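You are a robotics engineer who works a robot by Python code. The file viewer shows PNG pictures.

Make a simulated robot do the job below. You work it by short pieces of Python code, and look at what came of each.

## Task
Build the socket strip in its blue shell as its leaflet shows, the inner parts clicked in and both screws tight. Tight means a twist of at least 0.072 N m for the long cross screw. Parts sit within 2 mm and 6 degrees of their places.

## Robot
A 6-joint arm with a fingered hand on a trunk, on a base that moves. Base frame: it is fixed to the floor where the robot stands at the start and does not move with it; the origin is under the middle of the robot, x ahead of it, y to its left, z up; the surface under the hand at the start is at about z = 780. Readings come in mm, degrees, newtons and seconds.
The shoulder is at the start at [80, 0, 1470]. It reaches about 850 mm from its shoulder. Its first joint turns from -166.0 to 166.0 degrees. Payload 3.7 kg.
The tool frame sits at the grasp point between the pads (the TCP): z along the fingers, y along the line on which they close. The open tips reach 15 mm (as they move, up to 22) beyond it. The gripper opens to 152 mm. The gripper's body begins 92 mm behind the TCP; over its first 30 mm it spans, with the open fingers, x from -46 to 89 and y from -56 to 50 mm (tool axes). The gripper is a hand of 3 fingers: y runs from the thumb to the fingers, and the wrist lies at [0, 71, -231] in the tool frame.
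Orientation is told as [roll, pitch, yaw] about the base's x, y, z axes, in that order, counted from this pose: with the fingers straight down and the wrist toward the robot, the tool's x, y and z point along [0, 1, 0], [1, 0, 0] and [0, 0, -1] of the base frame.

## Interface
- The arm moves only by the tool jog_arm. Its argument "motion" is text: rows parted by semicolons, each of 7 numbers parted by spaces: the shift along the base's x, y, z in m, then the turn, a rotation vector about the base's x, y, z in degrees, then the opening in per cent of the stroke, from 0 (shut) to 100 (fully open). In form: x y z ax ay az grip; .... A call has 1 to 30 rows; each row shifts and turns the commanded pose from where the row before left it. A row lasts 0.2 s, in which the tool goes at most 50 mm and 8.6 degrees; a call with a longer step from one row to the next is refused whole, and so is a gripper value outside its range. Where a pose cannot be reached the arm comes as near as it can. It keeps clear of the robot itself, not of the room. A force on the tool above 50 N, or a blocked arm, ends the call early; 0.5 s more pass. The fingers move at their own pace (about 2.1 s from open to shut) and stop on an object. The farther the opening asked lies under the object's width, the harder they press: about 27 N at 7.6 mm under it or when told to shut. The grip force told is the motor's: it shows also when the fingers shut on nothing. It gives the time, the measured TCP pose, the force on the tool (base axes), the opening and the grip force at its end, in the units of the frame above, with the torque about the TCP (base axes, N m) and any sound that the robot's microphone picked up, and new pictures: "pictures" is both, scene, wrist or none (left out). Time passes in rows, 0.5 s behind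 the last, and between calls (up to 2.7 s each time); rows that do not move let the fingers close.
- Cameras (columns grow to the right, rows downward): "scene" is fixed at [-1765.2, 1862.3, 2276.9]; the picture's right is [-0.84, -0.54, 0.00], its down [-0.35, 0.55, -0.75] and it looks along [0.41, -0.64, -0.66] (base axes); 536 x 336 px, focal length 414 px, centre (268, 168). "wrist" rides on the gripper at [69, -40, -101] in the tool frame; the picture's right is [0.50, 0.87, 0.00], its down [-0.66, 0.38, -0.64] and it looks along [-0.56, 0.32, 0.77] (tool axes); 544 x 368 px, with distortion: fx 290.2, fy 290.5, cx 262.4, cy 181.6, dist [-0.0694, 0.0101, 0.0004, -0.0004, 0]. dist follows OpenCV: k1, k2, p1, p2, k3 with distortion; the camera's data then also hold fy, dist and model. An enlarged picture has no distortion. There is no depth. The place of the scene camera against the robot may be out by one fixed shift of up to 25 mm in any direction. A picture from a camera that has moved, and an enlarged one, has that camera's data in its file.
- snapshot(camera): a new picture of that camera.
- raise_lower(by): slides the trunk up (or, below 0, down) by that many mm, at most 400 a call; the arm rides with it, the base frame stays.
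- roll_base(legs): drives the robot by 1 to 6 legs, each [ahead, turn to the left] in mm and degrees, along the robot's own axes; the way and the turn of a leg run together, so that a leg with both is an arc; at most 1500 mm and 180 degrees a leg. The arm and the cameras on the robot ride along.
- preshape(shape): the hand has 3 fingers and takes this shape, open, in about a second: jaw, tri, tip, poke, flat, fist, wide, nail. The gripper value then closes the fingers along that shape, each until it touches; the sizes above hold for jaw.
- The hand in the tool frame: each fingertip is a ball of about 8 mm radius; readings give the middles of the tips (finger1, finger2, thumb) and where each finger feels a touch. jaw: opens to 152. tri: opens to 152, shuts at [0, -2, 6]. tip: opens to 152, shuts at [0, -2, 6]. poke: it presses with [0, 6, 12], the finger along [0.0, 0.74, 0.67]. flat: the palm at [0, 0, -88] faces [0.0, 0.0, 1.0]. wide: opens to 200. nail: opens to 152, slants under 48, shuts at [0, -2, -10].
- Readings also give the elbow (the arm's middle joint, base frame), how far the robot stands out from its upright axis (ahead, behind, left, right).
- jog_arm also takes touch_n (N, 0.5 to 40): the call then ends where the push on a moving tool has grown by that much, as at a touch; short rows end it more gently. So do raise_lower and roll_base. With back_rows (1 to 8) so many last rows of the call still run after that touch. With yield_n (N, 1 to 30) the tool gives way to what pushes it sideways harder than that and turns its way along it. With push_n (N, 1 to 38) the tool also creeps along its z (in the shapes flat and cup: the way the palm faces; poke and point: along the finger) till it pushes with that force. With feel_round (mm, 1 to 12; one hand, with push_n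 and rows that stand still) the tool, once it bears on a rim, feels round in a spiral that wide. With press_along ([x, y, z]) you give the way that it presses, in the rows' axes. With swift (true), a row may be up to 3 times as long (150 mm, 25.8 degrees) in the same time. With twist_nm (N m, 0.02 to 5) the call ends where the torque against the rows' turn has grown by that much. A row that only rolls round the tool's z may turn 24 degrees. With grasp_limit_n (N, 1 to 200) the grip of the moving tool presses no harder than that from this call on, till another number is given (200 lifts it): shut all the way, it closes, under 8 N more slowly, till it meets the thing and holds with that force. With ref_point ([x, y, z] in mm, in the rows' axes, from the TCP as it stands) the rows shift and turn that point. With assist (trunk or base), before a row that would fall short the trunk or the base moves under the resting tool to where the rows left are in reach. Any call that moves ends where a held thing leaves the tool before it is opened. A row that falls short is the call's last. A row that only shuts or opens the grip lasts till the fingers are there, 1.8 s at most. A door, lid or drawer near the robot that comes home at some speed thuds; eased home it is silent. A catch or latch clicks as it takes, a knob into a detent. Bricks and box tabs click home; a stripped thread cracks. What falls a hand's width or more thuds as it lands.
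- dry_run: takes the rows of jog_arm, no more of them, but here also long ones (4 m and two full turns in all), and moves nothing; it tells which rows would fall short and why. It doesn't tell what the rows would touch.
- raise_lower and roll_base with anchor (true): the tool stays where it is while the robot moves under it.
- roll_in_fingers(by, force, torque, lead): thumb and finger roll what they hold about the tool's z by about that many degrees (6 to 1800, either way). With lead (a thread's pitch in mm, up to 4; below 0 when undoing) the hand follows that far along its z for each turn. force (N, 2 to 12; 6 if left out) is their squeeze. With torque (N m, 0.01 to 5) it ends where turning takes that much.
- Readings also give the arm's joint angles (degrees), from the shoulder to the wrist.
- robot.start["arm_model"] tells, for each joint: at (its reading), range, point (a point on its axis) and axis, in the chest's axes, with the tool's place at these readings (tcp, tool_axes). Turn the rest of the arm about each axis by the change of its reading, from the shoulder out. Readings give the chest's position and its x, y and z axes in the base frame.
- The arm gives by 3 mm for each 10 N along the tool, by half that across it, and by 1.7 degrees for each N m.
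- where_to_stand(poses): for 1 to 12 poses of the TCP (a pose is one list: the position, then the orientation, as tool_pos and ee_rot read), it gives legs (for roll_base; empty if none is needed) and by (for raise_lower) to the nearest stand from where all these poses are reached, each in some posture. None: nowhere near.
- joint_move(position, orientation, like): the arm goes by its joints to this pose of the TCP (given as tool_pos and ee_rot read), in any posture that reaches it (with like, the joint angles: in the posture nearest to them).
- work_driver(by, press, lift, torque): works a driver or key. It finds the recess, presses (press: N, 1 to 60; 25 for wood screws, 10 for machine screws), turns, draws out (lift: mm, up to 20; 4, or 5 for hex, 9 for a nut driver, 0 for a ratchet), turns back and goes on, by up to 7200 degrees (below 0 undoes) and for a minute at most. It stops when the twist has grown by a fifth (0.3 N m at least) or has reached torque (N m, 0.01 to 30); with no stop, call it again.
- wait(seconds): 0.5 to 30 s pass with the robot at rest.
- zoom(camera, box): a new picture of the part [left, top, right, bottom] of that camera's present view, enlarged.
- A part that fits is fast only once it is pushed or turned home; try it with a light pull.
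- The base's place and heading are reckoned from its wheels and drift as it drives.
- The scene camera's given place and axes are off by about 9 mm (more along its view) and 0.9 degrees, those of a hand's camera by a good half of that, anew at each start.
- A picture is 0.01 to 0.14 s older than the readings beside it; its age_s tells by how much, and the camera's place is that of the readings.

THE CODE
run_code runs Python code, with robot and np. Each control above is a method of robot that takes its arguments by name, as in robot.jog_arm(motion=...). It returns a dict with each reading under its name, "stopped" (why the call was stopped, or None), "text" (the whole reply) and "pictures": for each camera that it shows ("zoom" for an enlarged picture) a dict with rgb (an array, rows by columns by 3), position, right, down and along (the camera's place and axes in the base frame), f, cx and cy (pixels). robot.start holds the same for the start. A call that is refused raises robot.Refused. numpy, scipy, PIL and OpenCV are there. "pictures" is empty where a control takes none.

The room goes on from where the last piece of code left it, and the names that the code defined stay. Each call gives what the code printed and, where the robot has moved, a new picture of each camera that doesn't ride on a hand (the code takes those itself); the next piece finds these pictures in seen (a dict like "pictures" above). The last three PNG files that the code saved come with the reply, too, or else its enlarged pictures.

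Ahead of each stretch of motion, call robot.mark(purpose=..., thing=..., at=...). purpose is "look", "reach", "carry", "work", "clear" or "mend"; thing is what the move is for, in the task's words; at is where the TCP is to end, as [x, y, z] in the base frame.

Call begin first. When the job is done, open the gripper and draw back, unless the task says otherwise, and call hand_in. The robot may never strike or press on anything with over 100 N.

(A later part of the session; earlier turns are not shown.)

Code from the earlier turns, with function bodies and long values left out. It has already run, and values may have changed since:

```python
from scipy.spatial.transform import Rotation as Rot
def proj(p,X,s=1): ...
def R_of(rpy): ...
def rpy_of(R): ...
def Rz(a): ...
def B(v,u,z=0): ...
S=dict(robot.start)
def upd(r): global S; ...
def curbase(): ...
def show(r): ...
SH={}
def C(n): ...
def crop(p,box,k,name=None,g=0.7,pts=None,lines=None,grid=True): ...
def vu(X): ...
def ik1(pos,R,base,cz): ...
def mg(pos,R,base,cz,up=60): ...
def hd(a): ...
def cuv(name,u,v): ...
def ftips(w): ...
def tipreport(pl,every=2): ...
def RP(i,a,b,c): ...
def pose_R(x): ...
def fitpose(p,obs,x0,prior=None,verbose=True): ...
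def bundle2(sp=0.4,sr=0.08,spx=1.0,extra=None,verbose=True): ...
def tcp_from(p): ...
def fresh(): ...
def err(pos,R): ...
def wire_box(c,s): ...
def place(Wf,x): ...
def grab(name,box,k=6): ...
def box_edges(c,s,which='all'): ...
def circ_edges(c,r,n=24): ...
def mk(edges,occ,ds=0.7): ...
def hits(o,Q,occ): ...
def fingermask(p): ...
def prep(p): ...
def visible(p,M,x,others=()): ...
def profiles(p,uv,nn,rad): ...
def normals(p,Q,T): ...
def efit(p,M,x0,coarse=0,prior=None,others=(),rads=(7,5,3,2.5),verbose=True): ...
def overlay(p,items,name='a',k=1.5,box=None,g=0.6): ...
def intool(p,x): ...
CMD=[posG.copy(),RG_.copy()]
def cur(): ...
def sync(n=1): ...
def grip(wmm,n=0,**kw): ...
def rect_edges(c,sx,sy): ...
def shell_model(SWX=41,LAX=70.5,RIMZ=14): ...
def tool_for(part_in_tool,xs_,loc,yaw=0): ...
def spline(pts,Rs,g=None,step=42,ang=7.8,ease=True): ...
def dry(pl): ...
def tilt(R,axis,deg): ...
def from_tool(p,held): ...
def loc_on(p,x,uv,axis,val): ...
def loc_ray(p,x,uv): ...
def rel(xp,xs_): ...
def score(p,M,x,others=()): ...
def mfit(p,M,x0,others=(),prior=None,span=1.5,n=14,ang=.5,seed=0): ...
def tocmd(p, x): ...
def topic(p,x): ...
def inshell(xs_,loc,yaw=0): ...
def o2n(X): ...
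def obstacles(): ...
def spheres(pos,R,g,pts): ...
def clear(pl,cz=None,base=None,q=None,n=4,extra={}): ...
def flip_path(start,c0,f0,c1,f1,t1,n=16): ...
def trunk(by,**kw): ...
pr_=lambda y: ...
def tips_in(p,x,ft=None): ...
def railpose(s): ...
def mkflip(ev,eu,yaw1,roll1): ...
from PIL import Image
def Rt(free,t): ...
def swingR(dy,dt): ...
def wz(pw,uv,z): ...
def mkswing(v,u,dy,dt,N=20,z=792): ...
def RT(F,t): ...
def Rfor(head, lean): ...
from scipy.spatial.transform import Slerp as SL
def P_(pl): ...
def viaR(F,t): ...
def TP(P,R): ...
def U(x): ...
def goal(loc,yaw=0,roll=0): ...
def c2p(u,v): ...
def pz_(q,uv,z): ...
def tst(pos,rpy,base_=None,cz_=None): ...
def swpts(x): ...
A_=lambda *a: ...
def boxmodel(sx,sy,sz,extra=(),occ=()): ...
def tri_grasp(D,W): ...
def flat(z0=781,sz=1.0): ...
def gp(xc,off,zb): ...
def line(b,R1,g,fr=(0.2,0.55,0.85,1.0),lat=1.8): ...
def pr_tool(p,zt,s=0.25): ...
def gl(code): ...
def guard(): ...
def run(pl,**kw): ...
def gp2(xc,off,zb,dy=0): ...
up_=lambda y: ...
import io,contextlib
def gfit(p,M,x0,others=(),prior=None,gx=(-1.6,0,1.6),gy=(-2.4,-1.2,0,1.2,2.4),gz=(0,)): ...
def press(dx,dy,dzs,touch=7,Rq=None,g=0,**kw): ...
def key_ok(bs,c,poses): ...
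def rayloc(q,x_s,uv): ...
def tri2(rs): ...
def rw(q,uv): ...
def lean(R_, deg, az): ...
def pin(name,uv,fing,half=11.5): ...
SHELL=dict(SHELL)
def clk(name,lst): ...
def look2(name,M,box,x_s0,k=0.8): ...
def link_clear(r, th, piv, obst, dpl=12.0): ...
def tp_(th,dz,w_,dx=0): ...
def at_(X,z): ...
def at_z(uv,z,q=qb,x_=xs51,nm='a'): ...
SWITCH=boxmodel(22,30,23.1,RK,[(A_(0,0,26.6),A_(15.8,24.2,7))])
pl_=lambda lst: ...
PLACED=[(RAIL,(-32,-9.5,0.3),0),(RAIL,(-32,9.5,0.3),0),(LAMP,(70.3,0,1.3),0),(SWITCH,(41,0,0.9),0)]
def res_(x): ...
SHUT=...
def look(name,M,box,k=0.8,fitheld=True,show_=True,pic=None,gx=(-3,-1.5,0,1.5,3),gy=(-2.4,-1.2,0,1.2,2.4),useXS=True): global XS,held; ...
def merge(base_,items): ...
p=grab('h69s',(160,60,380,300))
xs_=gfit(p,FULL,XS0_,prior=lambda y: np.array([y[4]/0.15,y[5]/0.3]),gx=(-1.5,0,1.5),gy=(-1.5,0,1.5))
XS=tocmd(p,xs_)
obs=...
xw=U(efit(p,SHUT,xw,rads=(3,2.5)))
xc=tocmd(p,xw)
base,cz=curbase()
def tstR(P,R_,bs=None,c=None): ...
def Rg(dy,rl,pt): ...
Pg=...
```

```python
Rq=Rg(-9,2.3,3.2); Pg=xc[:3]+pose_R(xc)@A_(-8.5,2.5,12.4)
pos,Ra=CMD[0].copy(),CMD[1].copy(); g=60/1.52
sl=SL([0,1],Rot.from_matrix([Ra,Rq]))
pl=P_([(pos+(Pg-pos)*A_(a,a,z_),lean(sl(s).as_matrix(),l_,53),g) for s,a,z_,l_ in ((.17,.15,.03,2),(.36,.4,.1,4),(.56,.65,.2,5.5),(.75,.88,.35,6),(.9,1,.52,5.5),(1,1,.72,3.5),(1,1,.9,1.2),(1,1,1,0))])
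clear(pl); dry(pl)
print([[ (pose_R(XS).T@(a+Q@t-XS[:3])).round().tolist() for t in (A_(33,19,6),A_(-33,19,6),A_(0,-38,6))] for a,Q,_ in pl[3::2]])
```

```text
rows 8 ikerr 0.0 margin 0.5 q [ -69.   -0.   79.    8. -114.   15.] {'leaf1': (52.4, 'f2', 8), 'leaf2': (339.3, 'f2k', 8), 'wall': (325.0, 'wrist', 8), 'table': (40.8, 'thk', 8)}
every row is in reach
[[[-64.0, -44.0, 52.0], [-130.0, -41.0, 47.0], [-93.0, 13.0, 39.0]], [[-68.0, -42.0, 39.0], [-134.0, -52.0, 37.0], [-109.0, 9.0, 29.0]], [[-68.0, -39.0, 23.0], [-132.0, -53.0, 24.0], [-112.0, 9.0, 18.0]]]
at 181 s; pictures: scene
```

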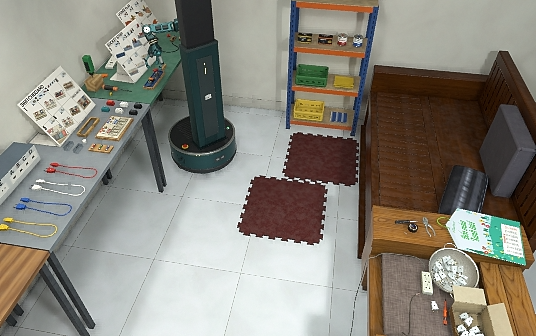

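```python
robot.mark(purpose='mend',thing='first shutter',at=[float(v) for v in Pg.round()])
r=run(pl,touch_n=4)
p=grab('h70s',(160,70,370,270))
xw=gfit(p,SHUT,topic(p,xc),gx=(-3,-1.5,0,1.5,3))
overlay(p,[(SHUT,xw)],'a',0.7)
print(tips_in(p,xw,S['fingertips'])); xc=tocmd(p,xw); print(tips_in(p,xw,[[0,0,6]]))
```

```text
{'stopped': None, 'time_s': 183.2, 'tool_pos': [325.6, 92.7, 817.7], 'ee_rot': [-1.2, -4.1, 36.0], 'force': [0.9, 0.2, 0.0], 'ft_torque': [-0.02, 0.01, 0.01], 'grip_width': 58.8, 'grip_force': 0.2, 'joint angles': [-69.6, -0.4, 0.0, 79.7, 7.8, -114.4, 15.2]}
   fingertips: [[33.1, 18.6, 6.2], [-32.8, 18.4, 6.0], [-0.5, -37.8, 5.8]]
   joints allow a turn about the tool's z of: [150.0, -10.0]
  reading-cmd vuz [-0.7  1.9 -0.5]
h70s (1219, 1286, 3) 12 tiles axes spread 0.0
scores [5.11, 5.02, 4.07, 4.02, 2.62, 2.6, 2.5, 2.48]
fit [318.59, 98.4, 807.72, 164.4, -0.19, -1.57] n 359 / 364 rms 0.65 sd [0.08, 0.04, 0.1, 0.16, 0.25, 0.16]
[[  5.7 -33.4   6. ]
 [-45.6   7.8   9.1]
 [ 14.4  31.6   3. ]]
[[-8.6  1.8  6.1]]
at 183 s; pictures: scene, a.png
```

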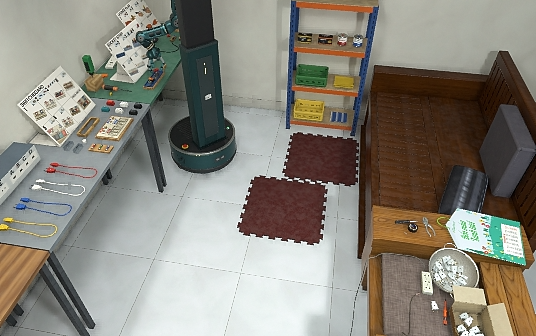

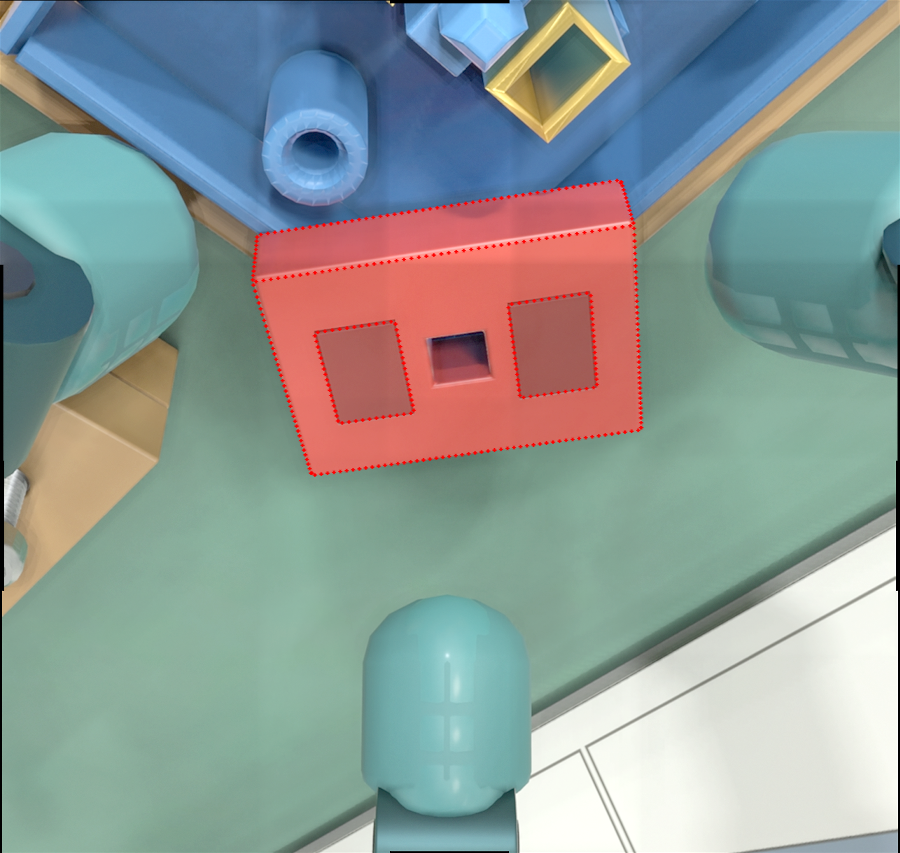

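```python
c=CMD[0]+pose_R(xc)@A_(0,0.5,0.6); Rq=CMD[1].copy()
pl=P_([(c,Rq,53/1.52),(c,Rq,0)]+[(c,Rq,0)]*6)
r=run(pl,grasp_limit_n=8)
p=grab('h71s',(180,80,350,240))
res=[]
for dyaw in (-10,-7,-4,-1):
    x0=topic(p,xc); x0[3]+=dyaw
    with contextlib.redirect_stdout(io.StringIO()): y=gfit(p,SHUT,x0,gx=(-1.5,0,1.5,3),gy=(-1.2,0,1.2))
    res.append((score(p,SHUT,y),y))
res.sort(key=lambda t:-t[0]); xw=res[0][1]; print([round(a,2) for a,_ in res],xw)
overlay(p,[(SHUT,xw)],'a',0.9)
print(tips_in(p,xw,S['fingertips'])); held=intool(p,xw)
```

```text
{'stopped': None, 'time_s': 185.8, 'tool_pos': [328.1, 91.6, 820.2], 'ee_rot': [-1.2, -4.1, 36.0], 'force': [-0.2, 0.0, 0.1], 'ft_torque': [-0.02, -0.01, 0.01], 'grip_width': 31.8, 'grip_force': 0.0, 'joint angles': [-69.4, -0.5, 0.0, 80.1, 7.8, -114.7, 15.1]}
   mean force: [-0.02, -0.09, 0.14]
   fingertips: [[24.9, 15.1, 5.9], [-5.6, 2.7, 5.6], [-0.2, -29.6, 5.8]]
   touch: [[21.3, 8.0, 5.6], [-1.0, -0.6, 5.9], [3.9, -23.6, 7.0]]
   joints allow a turn about the tool's z of: [150.0, -10.0]
  reading-cmd vuz [1.5 0.4 1.4]
h71s (970, 1035, 3) 6 tiles axes spread 0.0
[2.79, 2.77, 2.32, 1.89] [319.3  94.9 806.9 160.2   0.2  -0.5]
[[  3.  -25.9   7.7]
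 [-15.1   1.6   7.9]
 [  7.5  25.1   5. ]]
at 186 s; pictures: scene, a.png
```

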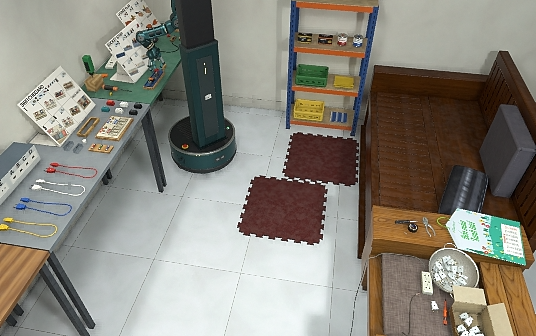

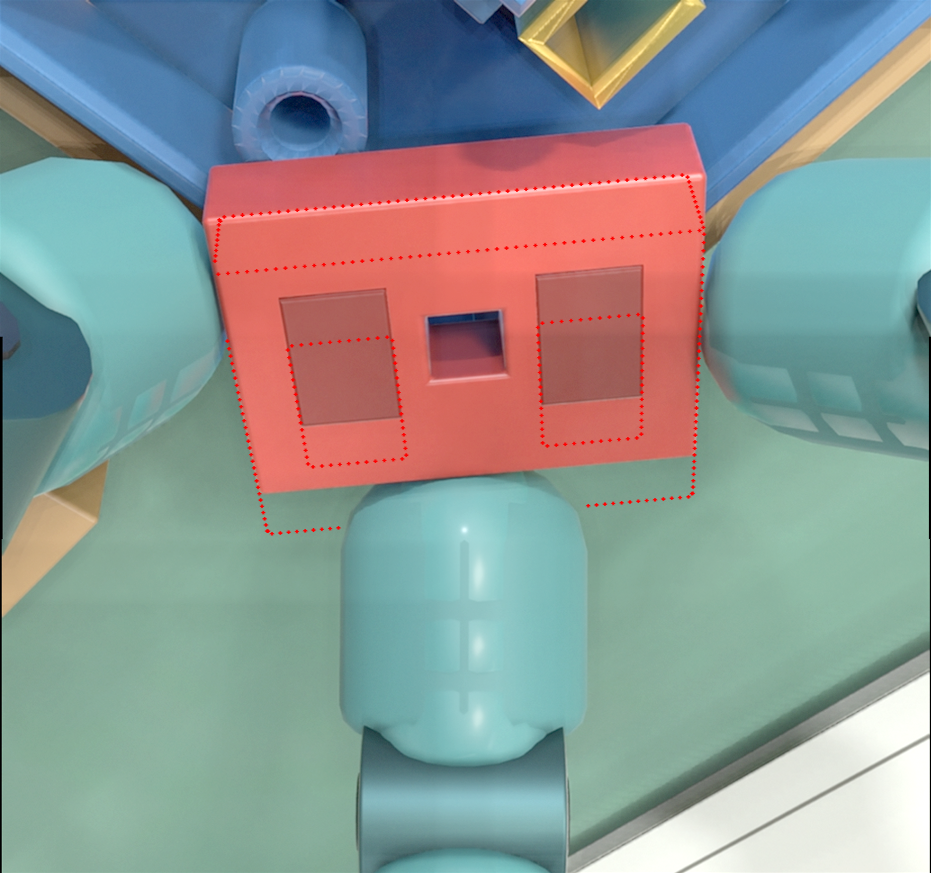

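```python
r=robot.wait(seconds=0.5); upd(r); show(r)
p=grab('h72s',(180,70,350,230))
x0=xw.copy(); x0[:3]+=pose_R(xw)@A_(4.5,0,0)
xw=gfit(p,SHUT,x0,gx=(-1.5,0,1.5,3),gy=(-1.2,0,1.2))
overlay(p,[(SHUT,xw)],'a',0.9)
print(tips_in(p,xw,S['fingertips'])); held=intool(p,xw)
```

```text
{'stopped': None, 'time_s': 186.3, 'tool_pos': [328.2, 91.6, 820.3], 'ee_rot': [-1.2, -4.1, 36.0], 'force': [-0.2, -0.4, 0.4], 'ft_torque': [0.03, 0.03, 0.02], 'grip_width': 30.4, 'grip_force': 7.8, 'joint angles': [-69.4, -0.5, 0.0, 80.1, 7.8, -114.7, 15.1]}
   mean force: [0.0, 0.06, 0.07]
   fingertips: [[24.2, 13.4, 4.9], [-4.8, 2.4, 4.8], [-0.2, -26.9, 6.7]]
   touch: [[19.7, 9.2, 4.9], [2.3, -1.0, 5.6], [2.8, -22.7, 5.8]]
h72s (972, 1038, 3) 6 tiles axes spread 0.0
scores [4.14, 3.95, 2.79, 2.15, 2.05, 2.02, 1.54, 1.35]
fit [314.46, 96.31, 808.0, 158.97, -0.24, 2.84] n 291 / 294 rms 0.54 sd [0.08, 0.05, 0.12, 0.17, 0.32, 0.21]
[[ -1.5 -24.4   7.4]
 [-19.8   0.7   6.5]
 [  0.1  22.6   3.5]]
at 186 s; pictures: scene, a.png
```

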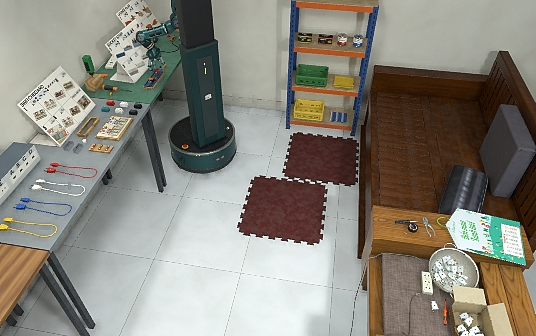

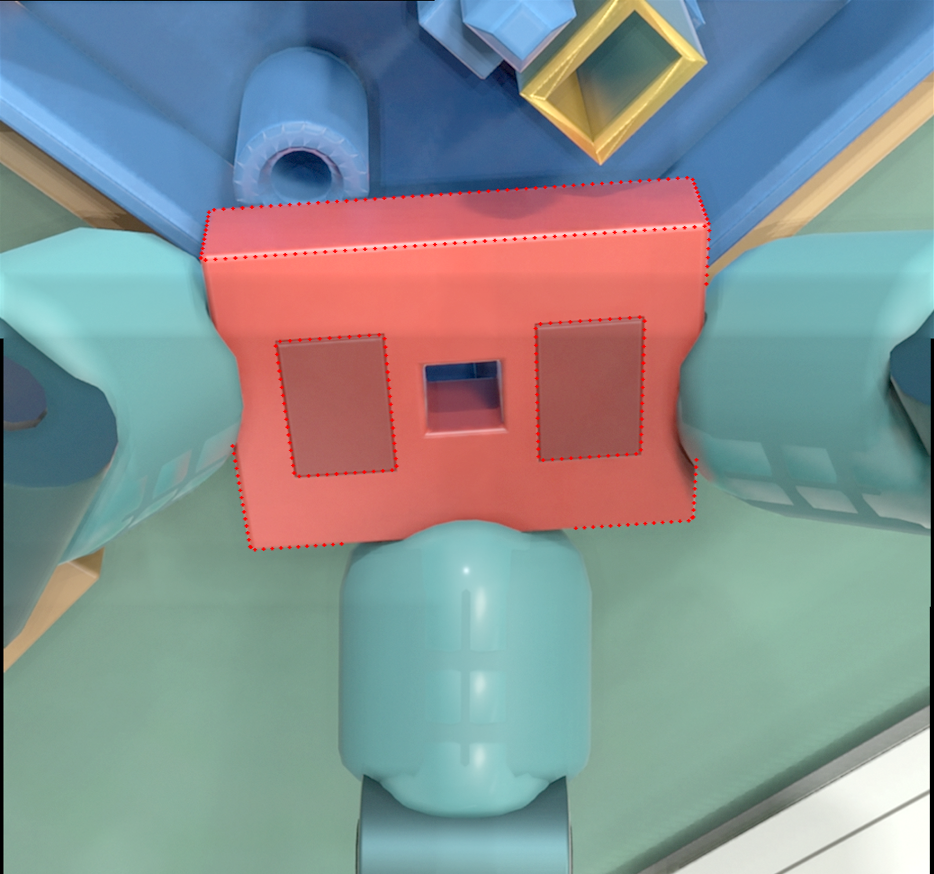

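```python
pos,Ra=CMD[0].copy(),CMD[1].copy()
b,Rq=goal((6,0,30)); print(rpy_of(Rq))
sl=SL([0,1],Rot.from_matrix([Ra,Rq]))
pl=P_([(pos+(b-pos)*A_(a,a,0)+A_(0,0,z_),lean(sl(s).as_matrix(),l_,55),0) for s,a,z_,l_ in ((0,0,4,2),(0.04,0,12,5),(.14,.03,21,8),(.28,.15,25,8),(.43,.33,26,7),(.58,.53,25,5.5),(.73,.73,23,3.5),(.87,.9,20,1.5),(1,1,b[2]-pos[2],0))])
print([(pose_R(XS).T@(np.array(a)+Q@held[0]-XS[:3])).round().tolist() for a,Q,_ in pl]); clear(pl); dry(pl)
```

```text
[  1.   -2.2 -10. ]
[[-95.0, -17.0, 13.0], [-94.0, -18.0, 17.0], [-94.0, -19.0, 25.0], [-90.0, -19.0, 34.0], [-77.0, -17.0, 38.0], [-59.0, -13.0, 39.0], [-39.0, -9.0, 39.0], [-20.0, -5.0, 37.0], [-4.0, -2.0, 33.0], [6.0, 0.0, 30.0]]
rows 9 ikerr 0.0 margin 0.3 q [-80.  -2.  85.  36. -95.  69.] {'leaf1': (72.3, 'f2', 0), 'leaf2': (352.8, 'f2m', 0), 'wall': (325.3, 'wrist', 0), 'table': (43.2, 'thk', 0)}
every row is in reach
at 186 s; pictures: scene
```

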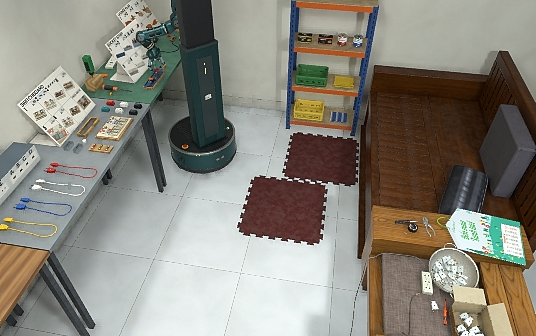

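```python
robot.mark(purpose='carry',thing='first shutter',at=[float(v) for v in b.round()])
r=run(pl)
p,xh,xs_=look('h73s',SHUT,(170,0,360,270),useXS=False)
```

```text
{'stopped': None, 'time_s': 188.6, 'tool_pos': [263.3, 170.0, 836.2], 'ee_rot': [0.8, -2.4, -10.0], 'force': [0.0, -0.2, 0.0], 'ft_torque': [-0.01, -0.01, 0.0], 'grip_width': 30.2, 'grip_force': 8.6, 'joint angles': [-80.3, -1.8, 0.0, 84.9, 35.5, -95.6, 69.4]}
   fingertips: [[24.2, 13.4, 4.9], [-3.4, 1.8, 5.1], [-0.2, -26.9, 6.7]]
   touch: [[20.4, 8.5, 4.9], [1.6, -1.3, 4.9], [2.6, -22.5, 7.1]]
   joints allow a turn about the tool's z of: [90.0, -50.0]
  reading-cmd vuz [0.1 1.8 0.8]
h73s (1664, 1200, 3) 15 tiles axes spread 0.0
fit [255.6, 182.94, 825.29, 112.94, -0.75, -0.04] n 290 / 291 rms 0.67 sd [0.05, 0.08, 0.12, 0.17, 0.33, 0.21]
scores [3.65, 2.72, 2.71, 2.62, 2.54, 2.42, 2.23, 2.16]
fit [258.7, 176.55, 794.34, 113.35, 0.65, -0.17] n 1316 / 1435 rms 0.82 sd [0.02, 0.02, 0.05, 0.01, 0.05, 0.03]
part in shell: xyz [7.19, 0.66, 30.93] rot xyz [-1.41, 0.13, -0.41]
XS [261.49, 175.75, 793.5, 113.18, 0.67, -0.33]
at 189 s; pictures: scene, a.png
```

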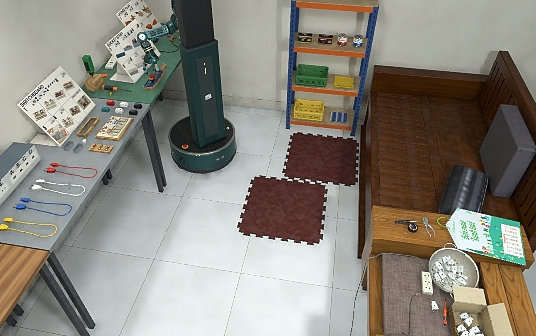

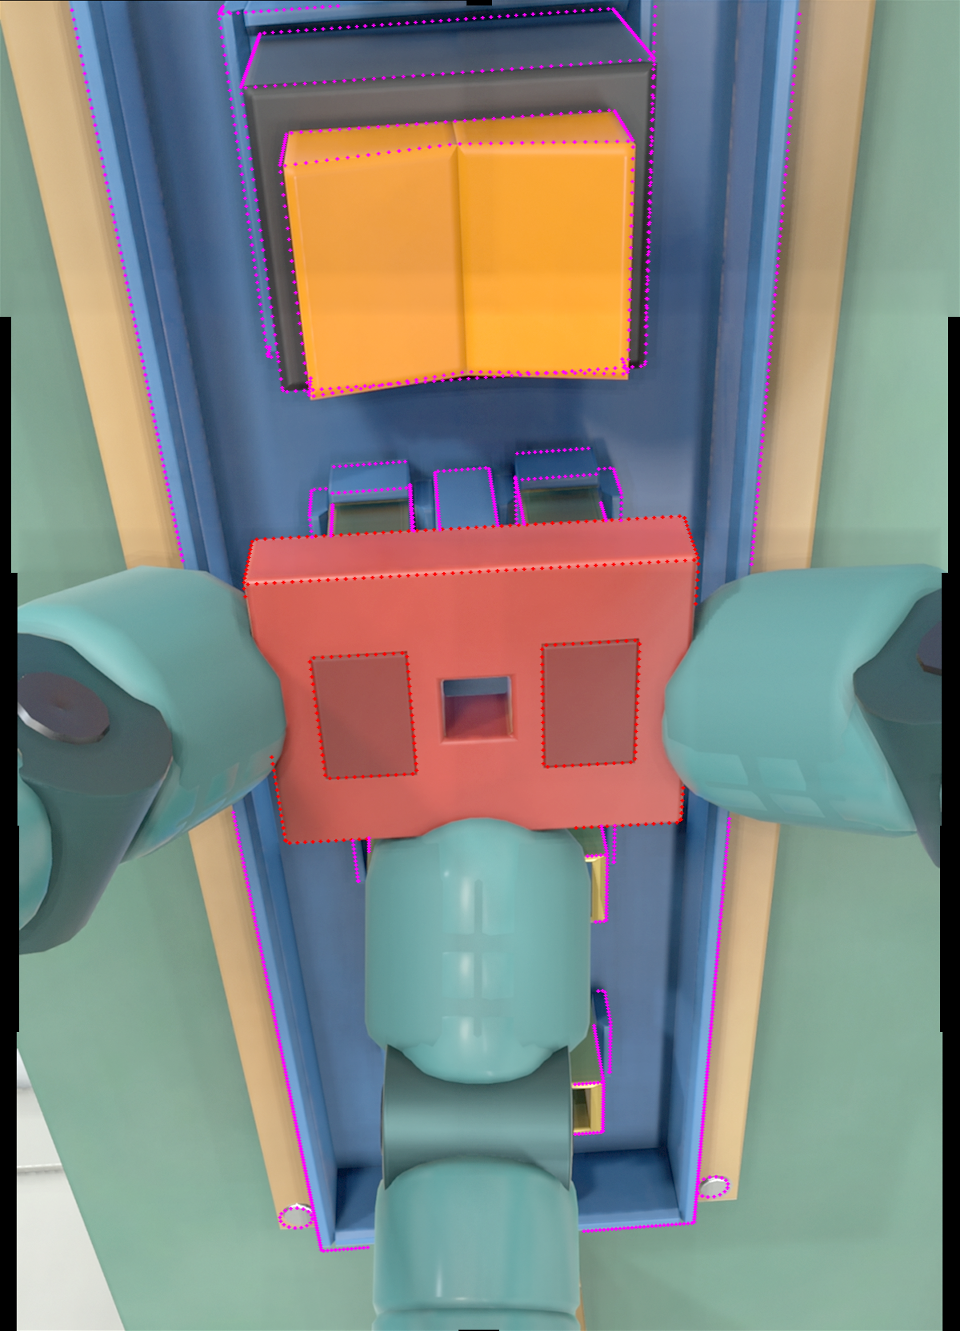

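```python
Rq=Rz(0.35)@tilt(CMD[1],pose_R(XS)[:,0],1.0)
robot.mark(purpose='work',thing='first shutter',at=[float(v) for v in goal((6,0,17))[0].round()])
r=press(-0.95,-0.25,(2,4.5,6.5,8.5,10.5,12,13.3,14.5,15.6,16.6),touch=8,Rq=Rq)
p,xh,xs_=look('h74s',SHUT,(170,0,360,270),useXS=False)
```

```text
{'stopped': "stopped in row 10: the force on the tool changed by as much as was asked; the commanded pose now lies on the row's line, as far along as the tool got", 'time_s': 191.4, 'tool_pos': [263.9, 167.7, 821.2], 'ee_rot': [0.5, -1.8, -9.2], 'force': [0.5, -0.1, -0.2], 'ft_torque': [0.0, -0.03, 0.01], 'grip_width': 30.6, 'grip_force': 7.7, 'joint angles': [-79.7, -0.6, 0.0, 80.2, 35.5, -94.0, 66.8]}
   fingertips: [[24.2, 13.4, 4.9], [-3.5, 2.1, 5.4], [-0.2, -27.4, 4.8]]
   touch: [[19.9, 8.7, 5.1], [2.5, -1.4, 3.9], [2.9, -23.8, 6.9]]
   joints allow a turn about the tool's z of: [90.0, -70.0]
   heard: snap
   stopped in row 10: the force on the tool changed by as much as was asked; the commanded pose now lies on the row's line, as far along as the tool got
  reading-cmd vuz [-0.7  0.4  2.4]
h74s (1664, 1200, 3) 15 tiles axes spread 0.0
fit [257.93, 181.91, 811.84, 113.51, 0.02, -0.09] n 289 / 291 rms 0.56 sd [0.05, 0.07, 0.12, 0.17, 0.33, 0.21]
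scores [3.52, 2.85, 2.82, 2.71, 2.66, 2.3, 2.27, 2.19]
fit [260.11, 177.02, 794.62, 113.33, -0.18, -0.16] n 1268 / 1458 rms 0.77 sd [0.01, 0.02, 0.04, 0.01, 0.05, 0.03]
part in shell: xyz [5.4, 0.01, 17.2] rot xyz [0.21, 0.07, 0.18]
XS [260.26, 176.71, 793.94, 113.37, -0.23, -0.13]
at 191 s; pictures: scene, a.png
```

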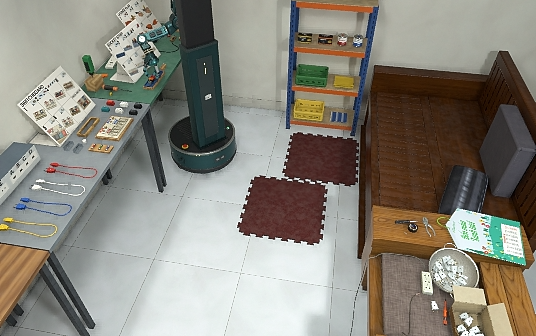

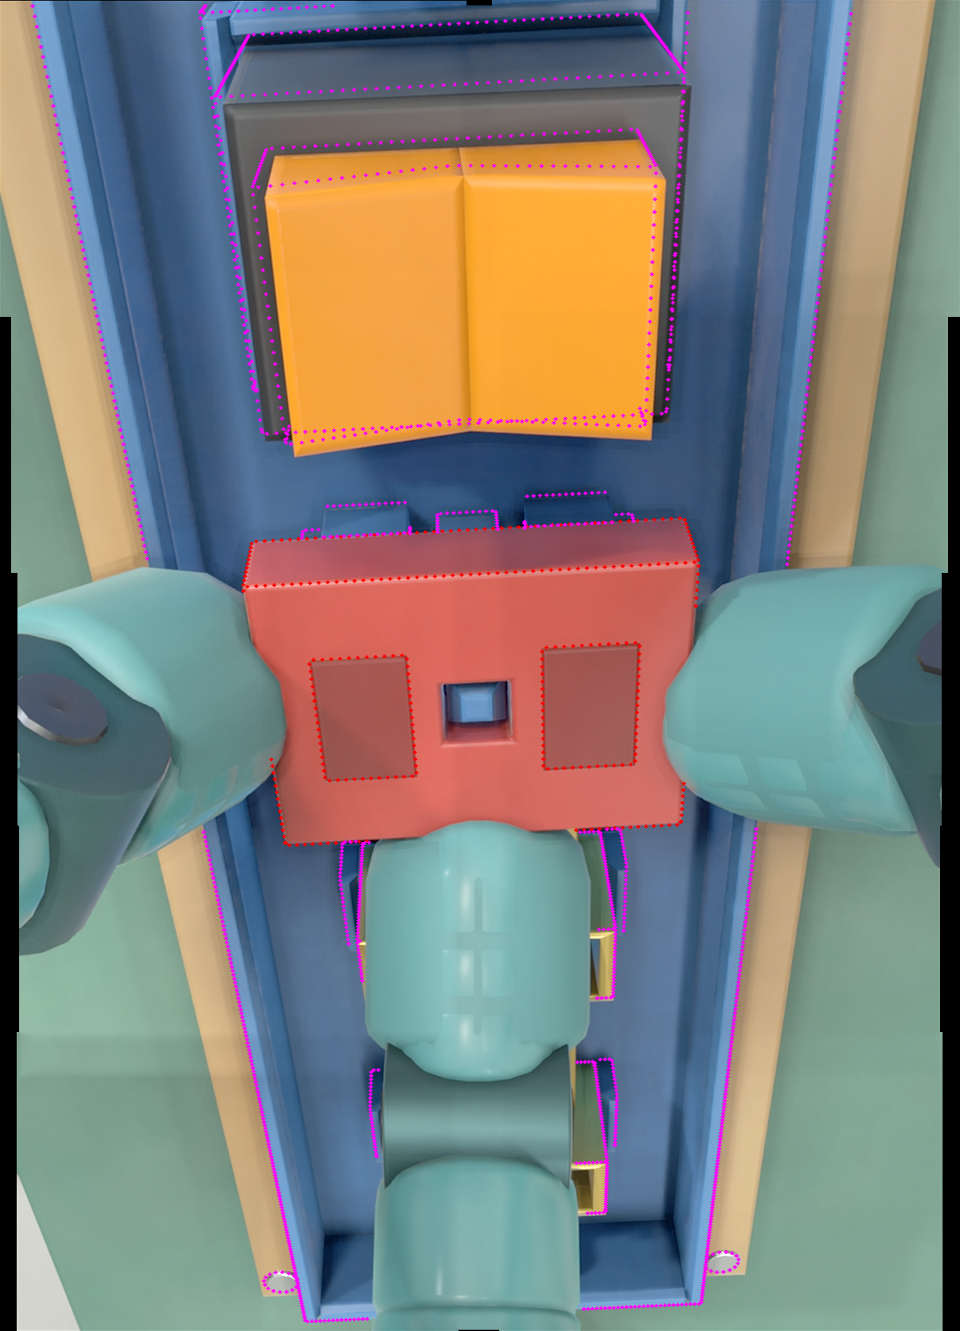

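```python
PLACED.append((SHUT,(5.7,0,17.1),0))
PLACED[3]=(SWITCH,(40.5,-0.4,0.9),0)
FULL=merge(SHELL,PLACED)
o=obstacles(); print(type(o)); 
try:
    for k,v in o.items(): print(k,[vu(np.array(a)).round().tolist() if np.ndim(a)==1 and len(a)==3 else np.round(a,2) for a in v])
except Exception as ex: print(ex,o)
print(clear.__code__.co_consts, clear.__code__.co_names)
z=robot.zoom(camera='scene',box=[85,0,215,95])['pictures']['zoom']
Image.fromarray(z['rgb']).resize((z['rgb'].shape[1]*2,z['rgb'].shape[0]*2),Image.LANCZOS).save('a.png')
```

```text
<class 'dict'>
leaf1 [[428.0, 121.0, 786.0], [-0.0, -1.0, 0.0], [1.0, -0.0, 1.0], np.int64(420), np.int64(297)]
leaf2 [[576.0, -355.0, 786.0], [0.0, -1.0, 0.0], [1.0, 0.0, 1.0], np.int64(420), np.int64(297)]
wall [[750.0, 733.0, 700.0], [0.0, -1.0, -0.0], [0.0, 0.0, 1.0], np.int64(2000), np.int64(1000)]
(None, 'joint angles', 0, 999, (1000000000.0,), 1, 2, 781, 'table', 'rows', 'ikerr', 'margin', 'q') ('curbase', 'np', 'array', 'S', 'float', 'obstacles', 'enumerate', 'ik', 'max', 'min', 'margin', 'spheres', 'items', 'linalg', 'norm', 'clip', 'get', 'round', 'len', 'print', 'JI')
at 191 s; pictures: a.png
```

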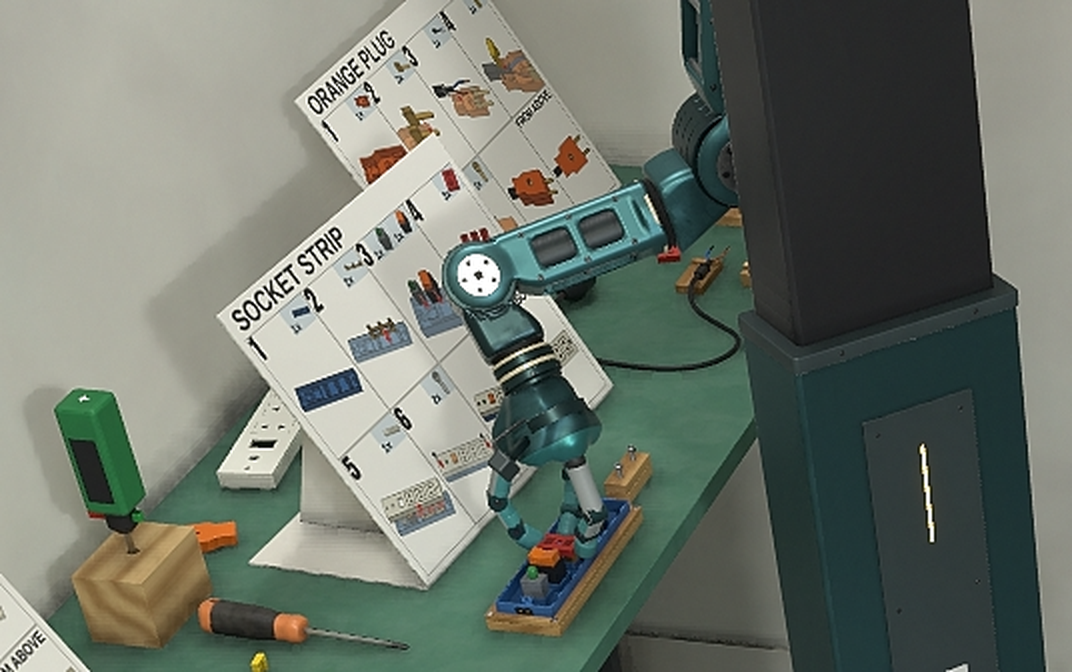

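```python
import inspect
np.set_printoptions(precision=2,suppress=True)
tips=np.array(S['fingertips']); Ra=CMD[1].copy(); Pa=CMD[0].copy()
Rs=pose_R(XS); eX,eY=Rs[:,0],Rs[:,1]
for t in tips: print(Rs.T@(Pa+Ra@t-XS[:3]))
print('TCP',Rs.T@(Pa-XS[:3]))
print('held', Rs.T@(Pa+Ra@held[0]-XS[:3]))
pivT=(tips[0]+tips[2])/2; P0_=Pa+Ra@pivT; pv=Rs.T@(P0_-XS[:3]); print('piv',pv)
print('axis', Rs.T@Ra[:,2], Rs.T@Ra[:,0], Rs.T@Ra[:,1])
obst=[np.array([-32+dx,z]) for dx in (-2.5,0,2.5) for z in (25,20,15)]
for th in (0,10,15,20,25,30):
    print(th,[round(link_clear(r,th,[pv[0],pv[2]],obst,dpl=abs((Rs.T@(P0_-Pa-Ra@A_(0,0,6)))[0])),1) for r in (-4,0,7,12,16,20,24,28,33)])
p=grab('h75s',[120,100,420,330])
```

```text
[  3.75 -24.24  23.67]
[-13.51   0.18  22.58]
[ 5.17 23.26 22.31]
TCP [-9.38  0.23 27.95]
held [ 5.36  0.07 17.21]
piv [ 4.46 -0.49 22.99]
axis [-0.01 -0.03 -1.  ] [ 0.84 -0.54  0.01] [-0.54 -0.84  0.03]
0 [np.float64(3.6), np.float64(2.0), np.float64(-1.1), np.float64(-4.4), np.float64(-7.4), np.float64(-8.8), np.float64(-9.4), np.float64(-6.0), np.float64(-1.2)]
10 [np.float64(7.7), np.float64(6.2), np.float64(2.8), np.float64(-0.7), np.float64(-3.8), np.float64(-5.4), np.float64(-4.7), np.float64(-3.6), np.float64(0.2)]
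15 [np.float64(9.5), np.float64(8.2), np.float64(4.5), np.float64(0.8), np.float64(-1.6), np.float64(-2.4), np.float64(-1.5), np.float64(-0.3), np.float64(2.6)]
20 [np.float64(11.4), np.float64(10.0), np.float64(5.9), np.float64(2.5), np.float64(0.8), np.float64(0.5), np.float64(1.7), np.float64(3.0), np.float64(5.6)]
25 [np.float64(13.2), np.float64(11.6), np.float64(7.2), np.float64(4.5), np.float64(3.3), np.float64(3.4), np.float64(4.7), np.float64(6.4), np.float64(8.9)]
30 [np.float64(14.8), np.float64(12.9), np.float64(8.7), np.float64(6.6), np.float64(5.9), np.float64(6.3), np.float64(7.7), np.float64(9.6), np.float64(12.2)]
h75s (1427, 1872, 3) 16 tiles axes spread 0.0
at 191 s; pictures: 1261_zoom.png, 1262_zoom.png, 1263_zoom.png
```

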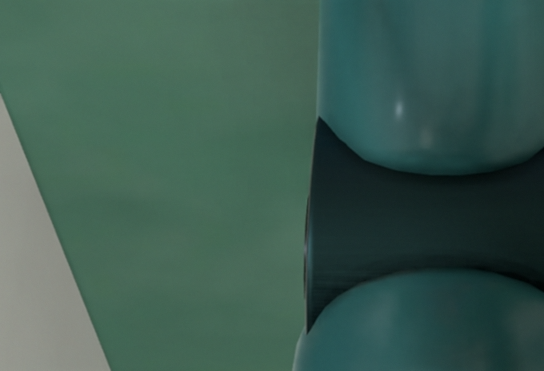

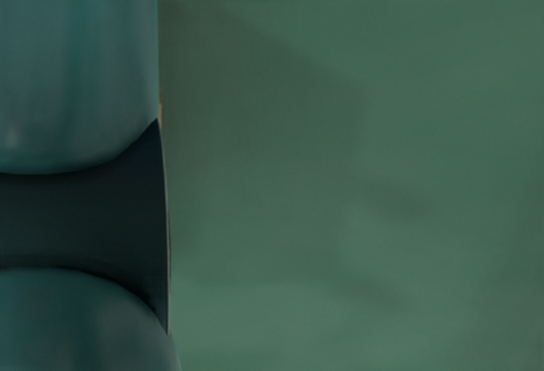

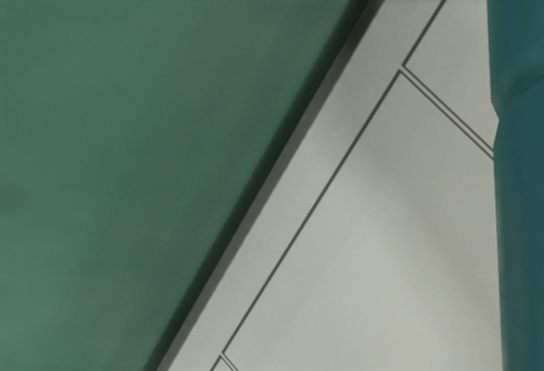

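```python
from PIL import Image
im=Image.fromarray(p['rgb']); im.thumbnail((1200,900)); im.save('a.png')
sn=robot.snapshot(camera='wrist'); Image.fromarray(sn['pictures']['wrist']['rgb']).resize((1088,736)).save('b.png')
```

```text
at 191 s; pictures: a.png, b.png
```

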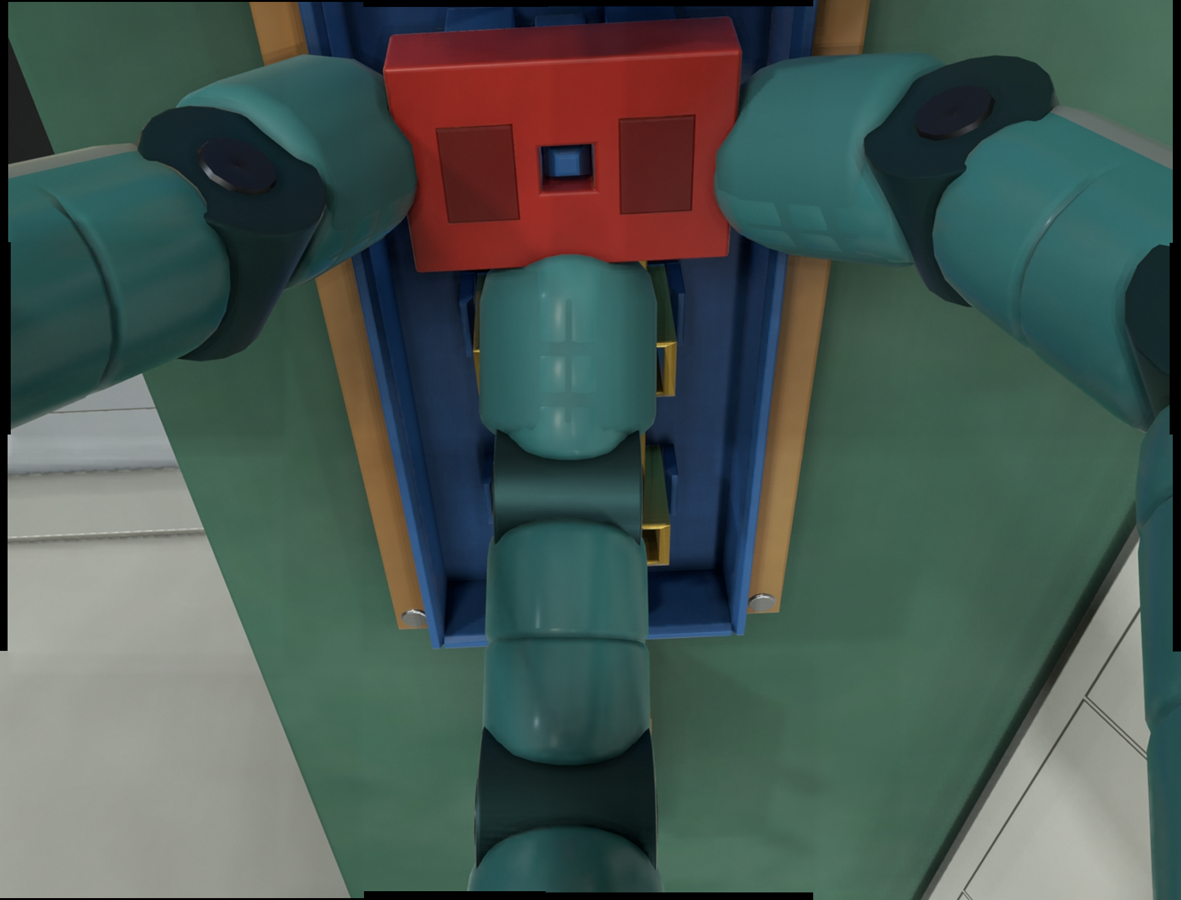

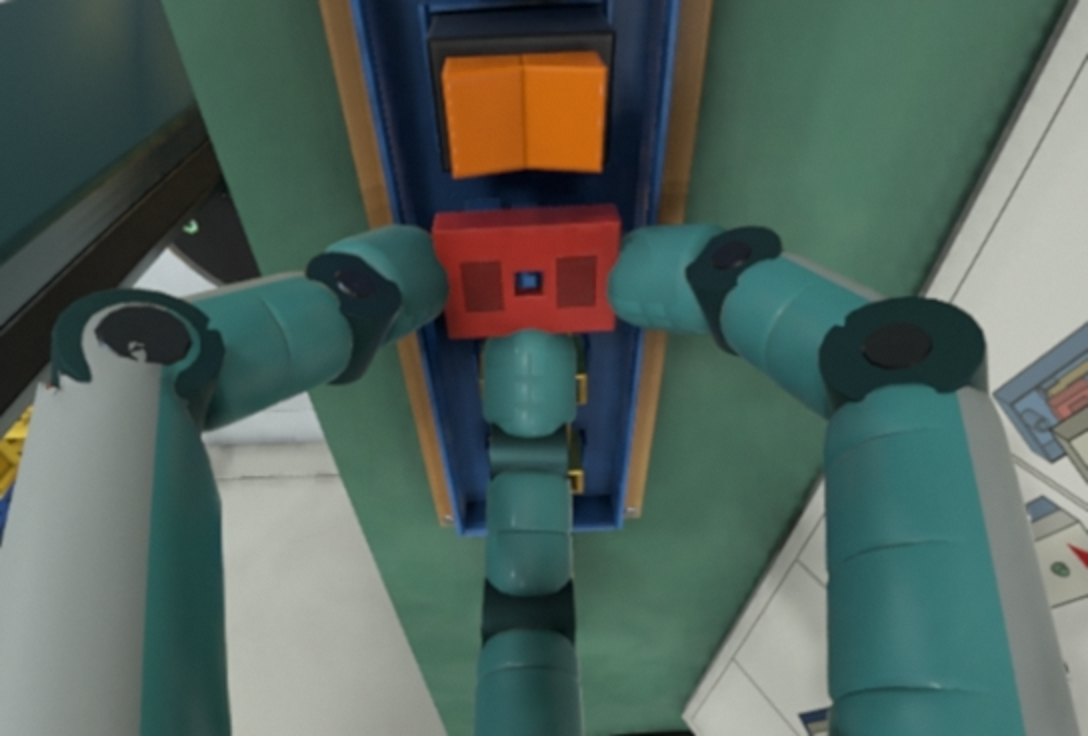

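```python
sn=robot.snapshot(camera='scene'); Image.fromarray(sn['pictures']['scene']['rgb']).resize((1072,672),Image.LANCZOS).save('a.png')
pc=sn['pictures']['scene']
print([np.round(proj(pc,B(v,u,790)),1) for v,u in [(309,64),(467,-617),(680,-311),(705,-130),(670,206)]])
import os,glob
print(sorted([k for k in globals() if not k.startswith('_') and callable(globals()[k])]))
```

```text
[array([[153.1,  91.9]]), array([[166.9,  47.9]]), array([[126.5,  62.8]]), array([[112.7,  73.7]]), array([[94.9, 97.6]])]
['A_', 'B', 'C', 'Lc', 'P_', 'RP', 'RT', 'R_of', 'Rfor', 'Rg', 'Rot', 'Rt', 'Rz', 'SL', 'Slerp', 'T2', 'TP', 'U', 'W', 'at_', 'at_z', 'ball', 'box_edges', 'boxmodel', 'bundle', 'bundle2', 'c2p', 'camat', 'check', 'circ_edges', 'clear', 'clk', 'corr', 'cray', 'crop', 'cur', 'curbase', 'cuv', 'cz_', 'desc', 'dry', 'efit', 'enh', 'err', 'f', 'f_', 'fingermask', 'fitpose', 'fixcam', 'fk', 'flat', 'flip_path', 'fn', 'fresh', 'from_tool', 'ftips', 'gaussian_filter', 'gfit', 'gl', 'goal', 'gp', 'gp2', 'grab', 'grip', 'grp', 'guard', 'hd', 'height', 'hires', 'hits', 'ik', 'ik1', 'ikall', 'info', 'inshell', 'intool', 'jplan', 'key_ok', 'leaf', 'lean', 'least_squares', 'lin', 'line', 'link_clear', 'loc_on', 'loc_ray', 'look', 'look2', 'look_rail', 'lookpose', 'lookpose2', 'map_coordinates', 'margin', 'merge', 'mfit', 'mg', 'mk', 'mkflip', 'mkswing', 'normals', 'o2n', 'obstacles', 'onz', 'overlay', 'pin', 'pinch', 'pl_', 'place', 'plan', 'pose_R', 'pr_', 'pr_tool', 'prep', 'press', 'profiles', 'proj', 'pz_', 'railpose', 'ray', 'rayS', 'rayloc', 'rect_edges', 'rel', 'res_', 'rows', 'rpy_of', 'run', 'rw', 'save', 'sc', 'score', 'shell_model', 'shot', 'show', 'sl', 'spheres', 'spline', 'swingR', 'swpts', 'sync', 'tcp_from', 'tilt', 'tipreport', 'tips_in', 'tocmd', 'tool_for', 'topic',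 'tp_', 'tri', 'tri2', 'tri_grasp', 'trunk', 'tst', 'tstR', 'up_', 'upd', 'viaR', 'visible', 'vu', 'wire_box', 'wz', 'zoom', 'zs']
at 191 s; pictures: a.png
```

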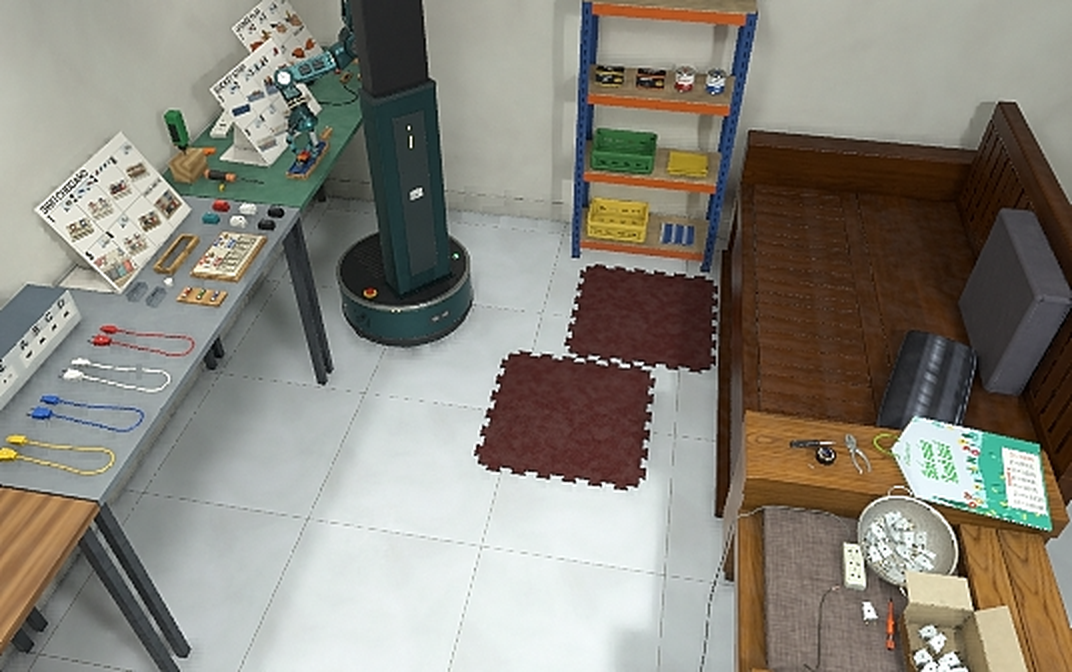

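```python
def seen_in(X):
    out=[]
    for n,p_ in SH.items():
        d=X-np.array(p_['position'])
        if d@np.array(p_['along'])<20: continue
        uv=proj(p_,X)[0];H_,W_=p_['rgb'].shape[:2]
        if 0<uv[0]<W_ and 0<uv[1]<H_: out.append((n,int(np.linalg.norm(d)),round(p_['f']/np.linalg.norm(d),2),vu(np.array(p_['position'])).round().astype(int).tolist()))
    return out
for nm,X in [('red3',B(680,-311,786)),('red2',B(467,-617,786)),('cover',B(705,-130,795))]:
    print(nm,seen_in(X))
z_=robot.zoom(camera='scene',box=[85,30,175,90]); Image.fromarray(z_['pictures']['zoom']['rgb']).resize((1072,int(1072*z_['pictures']['zoom']['rgb'].shape[0]/z_['pictures']['zoom']['rgb'].shape[1])),Image.LANCZOS).save('a.png')
```

```text
red3 [('h1', 499, np.float64(1.74), [279, -132, 1024]), ('h4', 521, np.float64(1.67), [229, -430, 1019])]
red2 [('b', 3636, np.float64(1.82), [-927, 2393, 2277]), ('c', 3636, np.float64(1.27), [-927, 2393, 2277]), ('h16a', 287, np.float64(6.05), [467, -382, 952]), ('h60s', 853, np.float64(2.04), [304, 215, 885]), ('h61s', 854, np.float64(2.04), [305, 214, 899]), ('h62s', 854, np.float64(2.04), [305, 215, 892]), ('h63s', 844, np.float64(2.06), [305, 206, 891])]
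cover [('h1', 483, np.float64(1.8), [279, -132, 1024]), ('h2', 498, np.float64(1.75), [249, -123, 997]), ('h4', 605, np.float64(1.44), [229, -430, 1019])]
at 191 s; pictures: a.png
```

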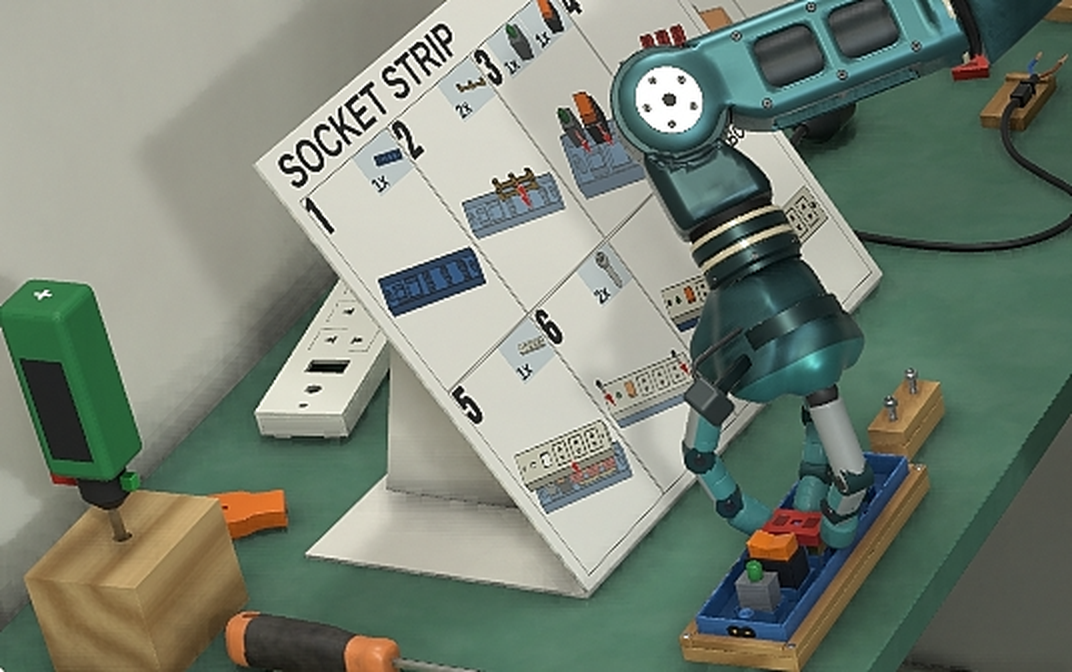

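```python
for n,nm,X,hw,k in [('h4','a',B(680,-311,786),250,2),('h16a','b',B(467,-617,786),400,1.3),('h1','c',B(680,-311,786),250,2)]:
    p_=C(n);uv=proj(p_,X)[0]; crop(p_,[uv[0]-hw,uv[1]-hw*.7,uv[0]+hw,uv[1]+hw*.7],k,nm)
```

```text
at 191 s; pictures: a.png, b.png, c.png
```

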